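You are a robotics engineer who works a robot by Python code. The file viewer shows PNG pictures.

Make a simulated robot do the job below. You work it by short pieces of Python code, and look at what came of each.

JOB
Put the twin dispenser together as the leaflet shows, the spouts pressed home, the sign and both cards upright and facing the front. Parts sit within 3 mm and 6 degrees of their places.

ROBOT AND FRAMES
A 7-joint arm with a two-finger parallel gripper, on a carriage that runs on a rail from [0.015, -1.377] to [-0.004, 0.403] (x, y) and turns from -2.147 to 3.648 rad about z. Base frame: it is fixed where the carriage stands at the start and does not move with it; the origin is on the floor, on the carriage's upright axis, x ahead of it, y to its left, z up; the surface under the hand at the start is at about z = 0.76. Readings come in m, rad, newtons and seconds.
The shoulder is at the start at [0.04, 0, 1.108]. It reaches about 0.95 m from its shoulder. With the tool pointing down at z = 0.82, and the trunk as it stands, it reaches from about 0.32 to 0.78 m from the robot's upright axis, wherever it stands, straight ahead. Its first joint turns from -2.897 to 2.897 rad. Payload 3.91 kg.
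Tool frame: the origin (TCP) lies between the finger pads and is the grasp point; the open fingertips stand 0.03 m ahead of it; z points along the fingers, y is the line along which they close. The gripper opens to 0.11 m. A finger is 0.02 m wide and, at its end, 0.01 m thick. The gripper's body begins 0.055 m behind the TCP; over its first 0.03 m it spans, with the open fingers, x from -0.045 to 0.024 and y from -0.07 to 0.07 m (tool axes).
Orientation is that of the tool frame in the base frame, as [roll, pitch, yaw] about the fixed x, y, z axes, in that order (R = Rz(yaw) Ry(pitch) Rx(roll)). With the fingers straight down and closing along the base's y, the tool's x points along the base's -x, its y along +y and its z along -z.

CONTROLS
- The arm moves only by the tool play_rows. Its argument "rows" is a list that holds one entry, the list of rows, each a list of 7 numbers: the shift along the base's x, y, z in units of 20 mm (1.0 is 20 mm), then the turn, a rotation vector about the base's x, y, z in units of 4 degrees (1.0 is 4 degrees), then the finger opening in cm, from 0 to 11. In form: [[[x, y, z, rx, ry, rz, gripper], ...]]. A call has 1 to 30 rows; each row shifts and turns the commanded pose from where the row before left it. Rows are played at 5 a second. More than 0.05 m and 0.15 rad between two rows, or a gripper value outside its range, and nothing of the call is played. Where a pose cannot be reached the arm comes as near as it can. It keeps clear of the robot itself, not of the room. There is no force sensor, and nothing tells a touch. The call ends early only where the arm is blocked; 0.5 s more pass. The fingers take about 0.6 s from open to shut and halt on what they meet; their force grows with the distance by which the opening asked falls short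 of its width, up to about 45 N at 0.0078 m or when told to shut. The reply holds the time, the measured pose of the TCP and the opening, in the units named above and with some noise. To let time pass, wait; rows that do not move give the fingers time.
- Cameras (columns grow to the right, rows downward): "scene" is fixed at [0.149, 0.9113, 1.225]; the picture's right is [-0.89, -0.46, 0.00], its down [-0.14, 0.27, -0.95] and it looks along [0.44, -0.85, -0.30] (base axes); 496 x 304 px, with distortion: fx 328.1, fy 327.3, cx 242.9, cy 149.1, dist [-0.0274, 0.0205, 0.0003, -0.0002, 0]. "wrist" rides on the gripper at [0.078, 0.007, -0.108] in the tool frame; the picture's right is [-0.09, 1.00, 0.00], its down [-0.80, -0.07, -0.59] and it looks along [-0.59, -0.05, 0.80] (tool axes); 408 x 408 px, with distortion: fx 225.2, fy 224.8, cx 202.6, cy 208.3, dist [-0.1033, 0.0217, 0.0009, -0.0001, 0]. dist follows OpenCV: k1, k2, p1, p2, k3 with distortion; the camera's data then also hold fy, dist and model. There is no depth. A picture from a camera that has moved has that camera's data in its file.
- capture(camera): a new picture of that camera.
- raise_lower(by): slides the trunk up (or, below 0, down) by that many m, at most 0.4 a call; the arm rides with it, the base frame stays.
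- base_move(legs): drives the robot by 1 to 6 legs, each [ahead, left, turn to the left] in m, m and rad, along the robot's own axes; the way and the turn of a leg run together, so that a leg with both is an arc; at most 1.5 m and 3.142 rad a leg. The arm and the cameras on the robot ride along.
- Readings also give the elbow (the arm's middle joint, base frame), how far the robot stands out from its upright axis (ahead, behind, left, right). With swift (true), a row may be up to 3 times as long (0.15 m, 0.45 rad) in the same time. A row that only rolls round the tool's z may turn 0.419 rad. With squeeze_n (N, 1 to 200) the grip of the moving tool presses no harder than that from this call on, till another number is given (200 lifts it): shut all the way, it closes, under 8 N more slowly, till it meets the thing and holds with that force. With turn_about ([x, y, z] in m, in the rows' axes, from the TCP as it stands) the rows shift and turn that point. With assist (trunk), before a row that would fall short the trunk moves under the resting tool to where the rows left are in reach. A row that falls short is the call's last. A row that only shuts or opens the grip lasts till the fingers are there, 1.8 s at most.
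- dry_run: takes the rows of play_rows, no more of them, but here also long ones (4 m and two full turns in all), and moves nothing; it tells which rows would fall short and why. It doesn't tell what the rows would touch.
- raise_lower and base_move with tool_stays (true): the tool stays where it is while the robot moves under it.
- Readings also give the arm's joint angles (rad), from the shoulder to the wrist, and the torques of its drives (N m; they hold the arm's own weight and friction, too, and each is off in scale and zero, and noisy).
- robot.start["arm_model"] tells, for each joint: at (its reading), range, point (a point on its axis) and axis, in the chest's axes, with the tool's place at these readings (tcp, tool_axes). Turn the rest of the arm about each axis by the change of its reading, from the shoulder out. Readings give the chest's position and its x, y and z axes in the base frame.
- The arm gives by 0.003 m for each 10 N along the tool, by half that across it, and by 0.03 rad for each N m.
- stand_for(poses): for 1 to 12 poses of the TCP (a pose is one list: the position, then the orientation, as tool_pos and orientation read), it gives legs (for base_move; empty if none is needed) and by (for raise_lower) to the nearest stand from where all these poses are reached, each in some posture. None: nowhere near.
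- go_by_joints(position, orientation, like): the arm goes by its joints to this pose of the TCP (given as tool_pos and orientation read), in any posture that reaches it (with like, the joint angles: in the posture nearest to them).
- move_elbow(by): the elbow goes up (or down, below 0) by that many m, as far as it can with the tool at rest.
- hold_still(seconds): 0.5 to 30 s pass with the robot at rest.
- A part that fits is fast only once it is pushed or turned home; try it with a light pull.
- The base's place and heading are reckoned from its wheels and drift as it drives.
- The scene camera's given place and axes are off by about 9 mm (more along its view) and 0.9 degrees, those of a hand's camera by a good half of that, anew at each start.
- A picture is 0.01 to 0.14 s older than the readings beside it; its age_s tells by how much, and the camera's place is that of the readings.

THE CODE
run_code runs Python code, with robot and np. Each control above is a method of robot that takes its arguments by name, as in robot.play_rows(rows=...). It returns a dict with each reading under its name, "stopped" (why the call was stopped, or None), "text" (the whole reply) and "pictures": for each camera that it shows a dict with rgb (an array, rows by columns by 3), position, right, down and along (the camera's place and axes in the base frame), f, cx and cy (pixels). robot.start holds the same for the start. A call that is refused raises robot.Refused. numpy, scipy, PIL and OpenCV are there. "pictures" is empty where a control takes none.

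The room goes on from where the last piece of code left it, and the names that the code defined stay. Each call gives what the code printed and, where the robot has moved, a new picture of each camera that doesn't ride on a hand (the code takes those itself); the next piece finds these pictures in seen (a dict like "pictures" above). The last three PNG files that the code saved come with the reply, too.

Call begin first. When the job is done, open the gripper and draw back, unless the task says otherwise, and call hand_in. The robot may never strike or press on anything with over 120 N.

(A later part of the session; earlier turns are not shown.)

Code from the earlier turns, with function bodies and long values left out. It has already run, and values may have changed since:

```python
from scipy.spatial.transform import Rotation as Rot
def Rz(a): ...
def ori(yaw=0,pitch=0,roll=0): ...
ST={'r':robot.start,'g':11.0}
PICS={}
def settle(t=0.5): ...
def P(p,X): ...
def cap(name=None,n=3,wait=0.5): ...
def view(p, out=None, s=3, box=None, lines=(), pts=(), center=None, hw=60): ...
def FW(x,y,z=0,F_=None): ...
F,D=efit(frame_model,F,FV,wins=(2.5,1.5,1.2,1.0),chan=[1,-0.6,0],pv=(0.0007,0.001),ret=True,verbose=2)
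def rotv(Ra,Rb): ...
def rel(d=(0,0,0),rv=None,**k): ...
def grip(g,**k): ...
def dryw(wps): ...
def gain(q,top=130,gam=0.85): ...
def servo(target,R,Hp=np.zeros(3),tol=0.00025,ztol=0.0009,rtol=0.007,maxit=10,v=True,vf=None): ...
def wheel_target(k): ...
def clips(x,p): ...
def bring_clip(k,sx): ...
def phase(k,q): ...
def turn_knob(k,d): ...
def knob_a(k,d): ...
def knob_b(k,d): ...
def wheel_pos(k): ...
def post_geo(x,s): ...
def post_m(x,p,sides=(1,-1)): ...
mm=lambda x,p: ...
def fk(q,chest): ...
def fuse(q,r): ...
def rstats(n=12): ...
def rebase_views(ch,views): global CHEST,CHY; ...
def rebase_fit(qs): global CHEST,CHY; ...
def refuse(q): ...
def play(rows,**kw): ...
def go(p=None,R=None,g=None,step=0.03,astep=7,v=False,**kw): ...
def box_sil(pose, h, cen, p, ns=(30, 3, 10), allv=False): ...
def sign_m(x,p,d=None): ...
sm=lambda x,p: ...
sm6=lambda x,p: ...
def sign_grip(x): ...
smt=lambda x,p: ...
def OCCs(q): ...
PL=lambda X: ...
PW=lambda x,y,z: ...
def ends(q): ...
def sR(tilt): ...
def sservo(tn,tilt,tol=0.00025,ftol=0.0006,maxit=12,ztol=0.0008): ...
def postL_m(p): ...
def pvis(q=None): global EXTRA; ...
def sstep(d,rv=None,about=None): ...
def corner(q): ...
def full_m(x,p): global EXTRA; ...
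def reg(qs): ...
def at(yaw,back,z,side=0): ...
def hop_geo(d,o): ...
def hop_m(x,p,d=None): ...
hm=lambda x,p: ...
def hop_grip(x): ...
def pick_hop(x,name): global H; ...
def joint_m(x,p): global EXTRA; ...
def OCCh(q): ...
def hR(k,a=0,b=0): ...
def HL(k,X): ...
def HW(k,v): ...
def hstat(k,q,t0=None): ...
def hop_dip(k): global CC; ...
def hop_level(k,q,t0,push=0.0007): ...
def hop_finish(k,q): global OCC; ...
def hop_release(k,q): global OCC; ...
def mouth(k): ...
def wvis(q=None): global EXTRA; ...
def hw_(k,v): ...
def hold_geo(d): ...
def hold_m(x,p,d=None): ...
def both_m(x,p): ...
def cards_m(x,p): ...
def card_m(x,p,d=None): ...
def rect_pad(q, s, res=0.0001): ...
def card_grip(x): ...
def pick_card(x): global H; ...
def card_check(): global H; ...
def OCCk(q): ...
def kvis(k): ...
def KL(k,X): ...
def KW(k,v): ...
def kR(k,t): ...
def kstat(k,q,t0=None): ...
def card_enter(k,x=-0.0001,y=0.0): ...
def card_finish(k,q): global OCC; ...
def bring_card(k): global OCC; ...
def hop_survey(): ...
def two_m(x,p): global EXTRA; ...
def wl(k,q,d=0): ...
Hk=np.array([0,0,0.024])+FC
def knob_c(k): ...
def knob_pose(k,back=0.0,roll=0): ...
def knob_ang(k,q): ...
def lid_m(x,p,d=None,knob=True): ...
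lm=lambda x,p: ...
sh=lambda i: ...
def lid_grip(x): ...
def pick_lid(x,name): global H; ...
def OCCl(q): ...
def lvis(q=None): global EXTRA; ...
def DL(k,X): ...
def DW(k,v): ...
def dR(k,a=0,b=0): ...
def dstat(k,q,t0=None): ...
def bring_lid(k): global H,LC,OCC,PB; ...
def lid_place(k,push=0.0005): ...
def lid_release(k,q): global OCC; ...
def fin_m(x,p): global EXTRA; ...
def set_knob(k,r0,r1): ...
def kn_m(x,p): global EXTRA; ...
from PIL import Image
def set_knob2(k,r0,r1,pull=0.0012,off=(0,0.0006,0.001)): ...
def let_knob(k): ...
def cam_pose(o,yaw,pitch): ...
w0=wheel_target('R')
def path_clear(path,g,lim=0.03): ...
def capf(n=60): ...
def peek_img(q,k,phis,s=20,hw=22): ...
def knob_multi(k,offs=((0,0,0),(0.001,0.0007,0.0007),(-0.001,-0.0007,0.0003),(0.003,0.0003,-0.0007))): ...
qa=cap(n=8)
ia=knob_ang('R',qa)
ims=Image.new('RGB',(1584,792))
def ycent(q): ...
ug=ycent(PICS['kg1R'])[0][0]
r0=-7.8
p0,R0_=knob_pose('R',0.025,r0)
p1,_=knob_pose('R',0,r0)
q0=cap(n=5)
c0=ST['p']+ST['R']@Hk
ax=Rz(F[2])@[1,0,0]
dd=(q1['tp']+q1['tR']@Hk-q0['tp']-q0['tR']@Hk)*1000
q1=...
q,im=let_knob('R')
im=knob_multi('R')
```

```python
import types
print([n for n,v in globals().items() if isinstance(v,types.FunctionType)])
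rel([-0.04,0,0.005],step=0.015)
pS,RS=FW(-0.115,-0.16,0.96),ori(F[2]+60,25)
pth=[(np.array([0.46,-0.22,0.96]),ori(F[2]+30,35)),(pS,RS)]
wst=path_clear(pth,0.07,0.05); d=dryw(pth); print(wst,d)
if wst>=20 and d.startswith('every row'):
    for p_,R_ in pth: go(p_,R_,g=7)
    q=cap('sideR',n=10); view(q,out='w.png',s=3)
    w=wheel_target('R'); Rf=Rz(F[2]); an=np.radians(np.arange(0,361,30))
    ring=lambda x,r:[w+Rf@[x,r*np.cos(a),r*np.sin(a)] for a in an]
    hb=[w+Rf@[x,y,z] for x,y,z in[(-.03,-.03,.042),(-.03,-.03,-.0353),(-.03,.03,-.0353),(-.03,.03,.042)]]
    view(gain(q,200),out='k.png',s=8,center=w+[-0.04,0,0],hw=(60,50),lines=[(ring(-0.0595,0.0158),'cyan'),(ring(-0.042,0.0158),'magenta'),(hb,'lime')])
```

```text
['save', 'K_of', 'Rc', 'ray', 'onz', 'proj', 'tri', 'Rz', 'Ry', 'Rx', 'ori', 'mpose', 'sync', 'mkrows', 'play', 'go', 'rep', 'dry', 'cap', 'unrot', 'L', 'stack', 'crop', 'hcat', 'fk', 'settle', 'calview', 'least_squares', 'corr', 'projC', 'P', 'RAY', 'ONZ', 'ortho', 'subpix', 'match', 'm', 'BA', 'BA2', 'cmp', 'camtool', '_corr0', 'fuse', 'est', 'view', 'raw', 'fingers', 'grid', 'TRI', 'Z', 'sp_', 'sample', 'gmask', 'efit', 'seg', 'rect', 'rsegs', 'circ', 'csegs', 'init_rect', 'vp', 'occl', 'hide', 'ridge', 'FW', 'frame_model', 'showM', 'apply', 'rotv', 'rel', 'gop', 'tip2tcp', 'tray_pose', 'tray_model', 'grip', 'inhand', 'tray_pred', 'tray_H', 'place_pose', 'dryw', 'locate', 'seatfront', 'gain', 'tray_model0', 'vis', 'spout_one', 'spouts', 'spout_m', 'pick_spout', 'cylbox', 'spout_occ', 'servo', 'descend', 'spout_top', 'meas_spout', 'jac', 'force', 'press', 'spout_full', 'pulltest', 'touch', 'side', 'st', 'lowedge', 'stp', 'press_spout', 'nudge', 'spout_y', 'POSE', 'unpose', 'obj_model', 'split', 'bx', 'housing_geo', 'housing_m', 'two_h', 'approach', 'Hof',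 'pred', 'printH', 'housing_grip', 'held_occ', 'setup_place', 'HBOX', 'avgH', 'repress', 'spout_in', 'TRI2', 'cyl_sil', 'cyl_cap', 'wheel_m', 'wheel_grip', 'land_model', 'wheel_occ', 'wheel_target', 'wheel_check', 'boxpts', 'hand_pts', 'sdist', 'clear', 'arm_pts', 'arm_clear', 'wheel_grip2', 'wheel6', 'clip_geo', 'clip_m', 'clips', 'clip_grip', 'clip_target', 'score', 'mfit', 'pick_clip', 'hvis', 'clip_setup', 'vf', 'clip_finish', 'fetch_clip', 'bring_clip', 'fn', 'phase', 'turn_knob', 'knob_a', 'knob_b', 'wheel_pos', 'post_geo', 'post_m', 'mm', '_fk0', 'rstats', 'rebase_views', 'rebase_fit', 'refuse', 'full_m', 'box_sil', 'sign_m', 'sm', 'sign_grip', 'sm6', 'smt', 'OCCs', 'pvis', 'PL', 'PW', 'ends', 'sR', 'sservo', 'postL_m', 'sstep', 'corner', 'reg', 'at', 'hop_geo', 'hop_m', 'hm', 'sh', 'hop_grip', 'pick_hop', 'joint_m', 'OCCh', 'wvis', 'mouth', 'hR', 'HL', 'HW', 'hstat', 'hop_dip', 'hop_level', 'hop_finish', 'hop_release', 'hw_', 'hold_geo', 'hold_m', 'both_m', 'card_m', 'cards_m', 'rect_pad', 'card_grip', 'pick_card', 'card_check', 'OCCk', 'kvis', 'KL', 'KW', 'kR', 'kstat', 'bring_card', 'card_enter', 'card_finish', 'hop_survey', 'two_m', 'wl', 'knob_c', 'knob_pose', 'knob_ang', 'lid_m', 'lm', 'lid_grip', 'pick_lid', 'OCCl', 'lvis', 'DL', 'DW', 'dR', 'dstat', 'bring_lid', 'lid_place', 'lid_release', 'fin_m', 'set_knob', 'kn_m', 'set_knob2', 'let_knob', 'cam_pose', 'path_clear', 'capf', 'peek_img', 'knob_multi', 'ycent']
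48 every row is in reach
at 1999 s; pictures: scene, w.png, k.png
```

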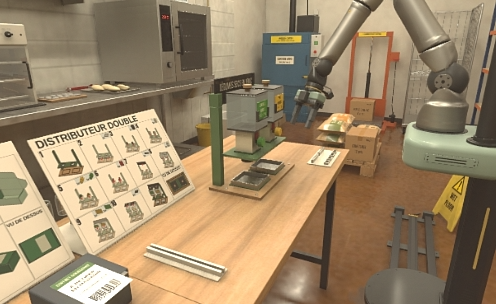

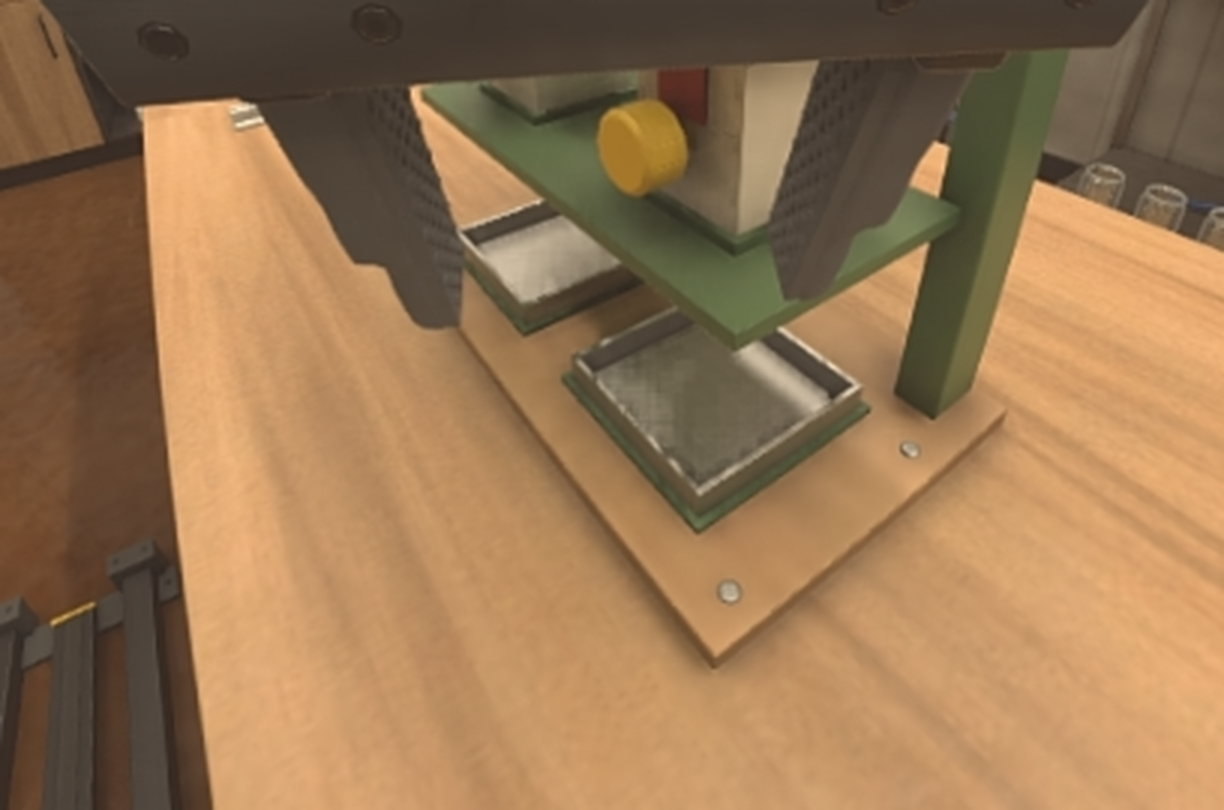

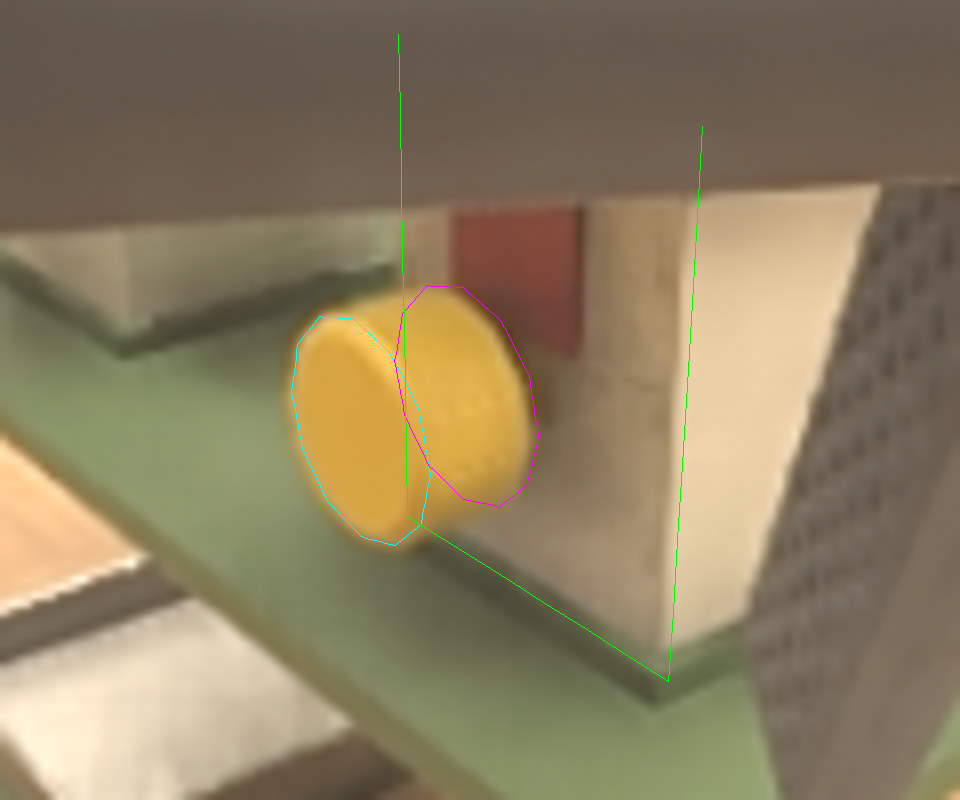

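```python
pv,Rv=cam_pose(w0+[-0.025,-0.172,0.31],F[2]+82,0)
pth=[(np.array([0.48,-0.29,1.10]),ori(F[2]+70,10)),(np.array([0.52,-0.31,1.18]),Rv),(pv+[0,-0.03,0.04],Rv),(pv,Rv)]
wst=path_clear(pth,0.06,0.05); d=dryw(pth); print(wst,d)
if wst>=20 and d.startswith('every row'):
    for p_,R_ in pth: go(p_,R_,g=6)
    qp2=capf(80); peek_img(qp2,'R',(3,33)).save('k.png')
    pF,RF_=np.array([0.44,-0.095,1.04]),ori(F[2],50)
    pth=[(pv+[0,-0.03,0.05],Rv),(np.array([0.48,-0.30,1.18]),ori(F[2]+50,10)),(np.array([0.43,-0.18,1.10]),ori(F[2]+10,35)),(pF,RF_)]
    wst=path_clear(pth,0.06,0.05); d=dryw(pth); print(wst,d)
    if wst>=20 and d.startswith('every row'):
        for p_,R_ in pth: go(p_,R_,g=6)
        grip(11,squeeze_n=200)
        q=cap('final_front',n=8); view(q,out='w.png',s=3.5)
```

```text
34 every row is in reach
38 every row is in reach
at 2013 s; pictures: scene, k.png, w.png
```

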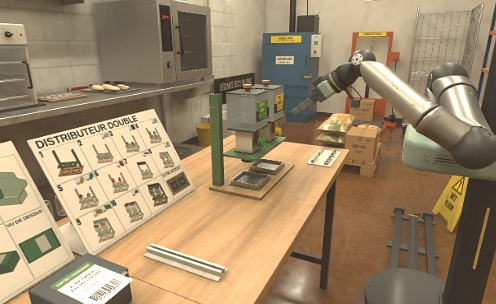

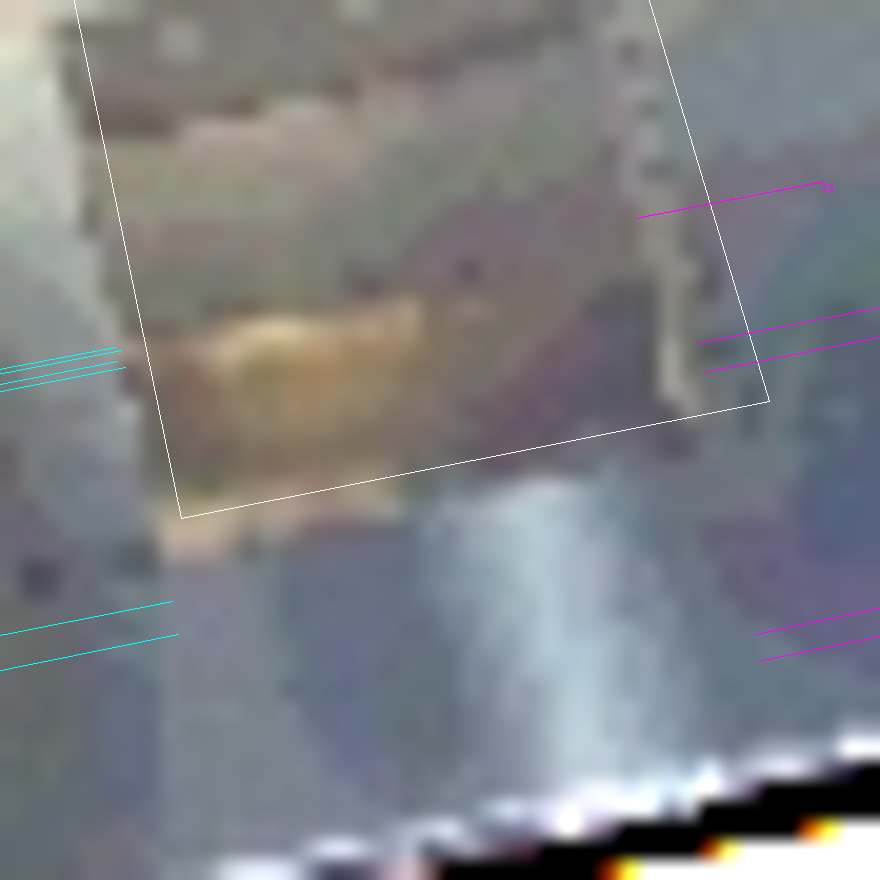

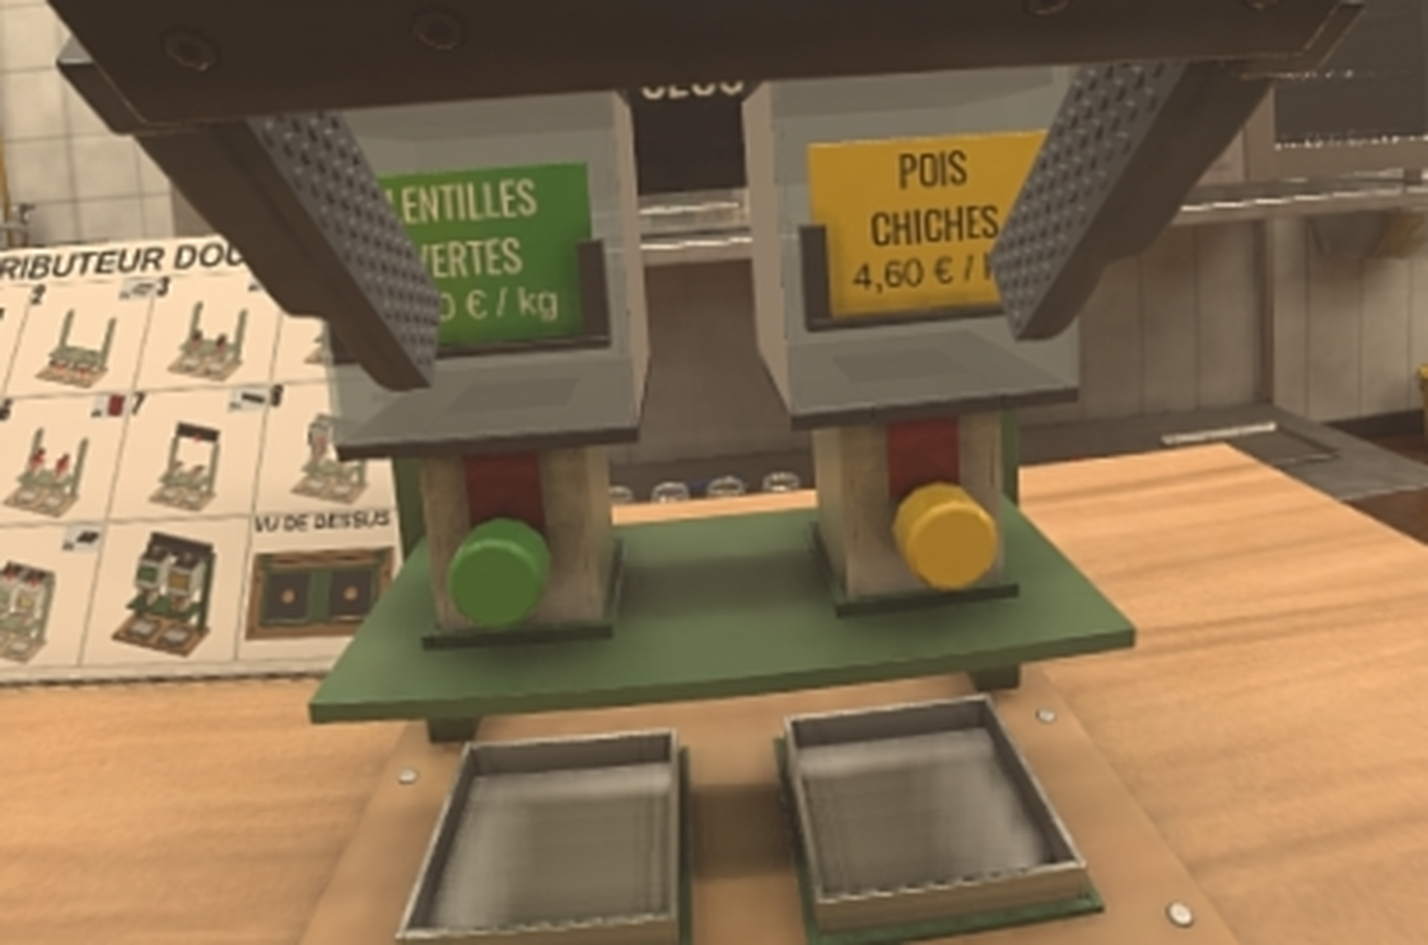

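```python
print({k:np.round(v,3) for k,v in ST['r'].items() if 'elbow' in k or k=='joint angles'})
pth=[(np.array([0.41,-0.11,1.10]),ori(F[2],48)),(np.array([0.40,-0.11,1.16]),ori(F[2],48))]
wst=path_clear(pth,0.11,0.06); d=dryw(pth); print(wst,d)
if wst>=30 and d.startswith('every row'):
    for p_,R_ in pth: go(p_,R_,g=11)
    q=cap('final_back',n=8); view(q,out='w.png',s=3.5)
    print({k:np.round(v,3) for k,v in ST['r'].items() if 'elbow' in k or k in('joint angles','tool_pos','grip_width')})
    s_=np.mean([robot.capture(camera='scene')['pictures']['scene']['rgb'].astype(float) for _ in range(6)],0).astype(np.uint8)
    Image.fromarray(s_).resize((1240,760),Image.LANCZOS).save('s.png')
```

```text
{'joint angles': array([-1.81 ,  1.937, -1.977,  2.375, -1.196, -1.326,  2.697]), 'elbow': array([-0.008,  0.017,  0.984])}
999 every row is in reach
{'tool_pos': array([ 0.399, -0.108,  1.16 ]), 'grip_width': np.float64(0.11), 'joint angles': array([-1.789,  1.684, -2.276,  2.335, -1.543, -1.44 ,  2.597]), 'elbow': array([-0.01 ,  0.036,  1.087])}
at 2015 s; pictures: scene, w.png, s.png
```

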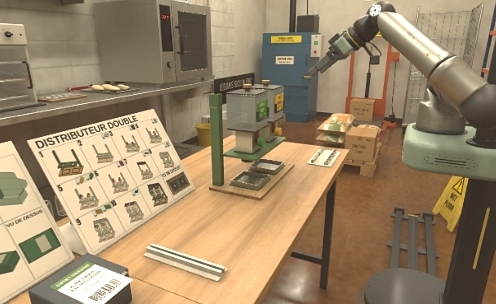

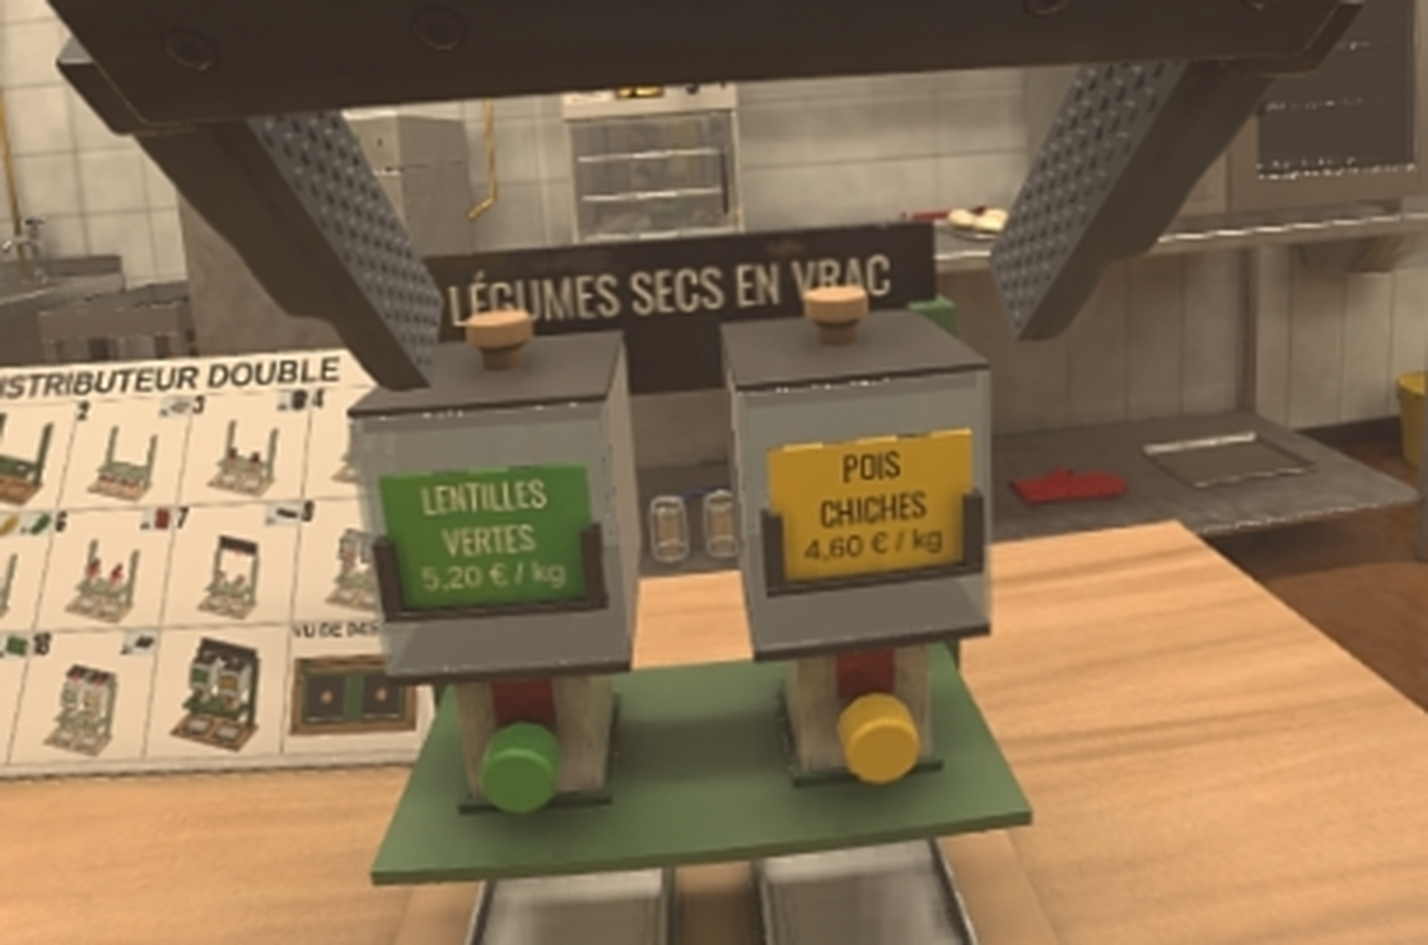

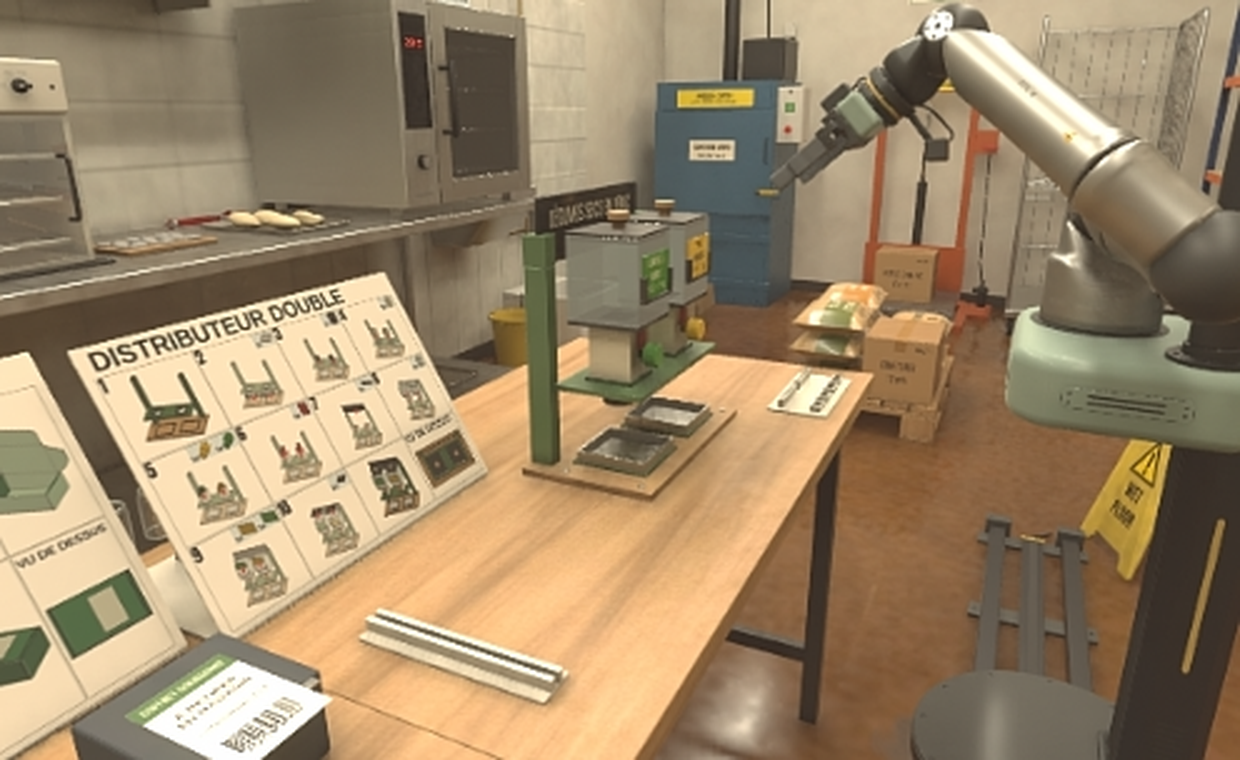

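Request:
hand_in()

```text
Handed in.
```

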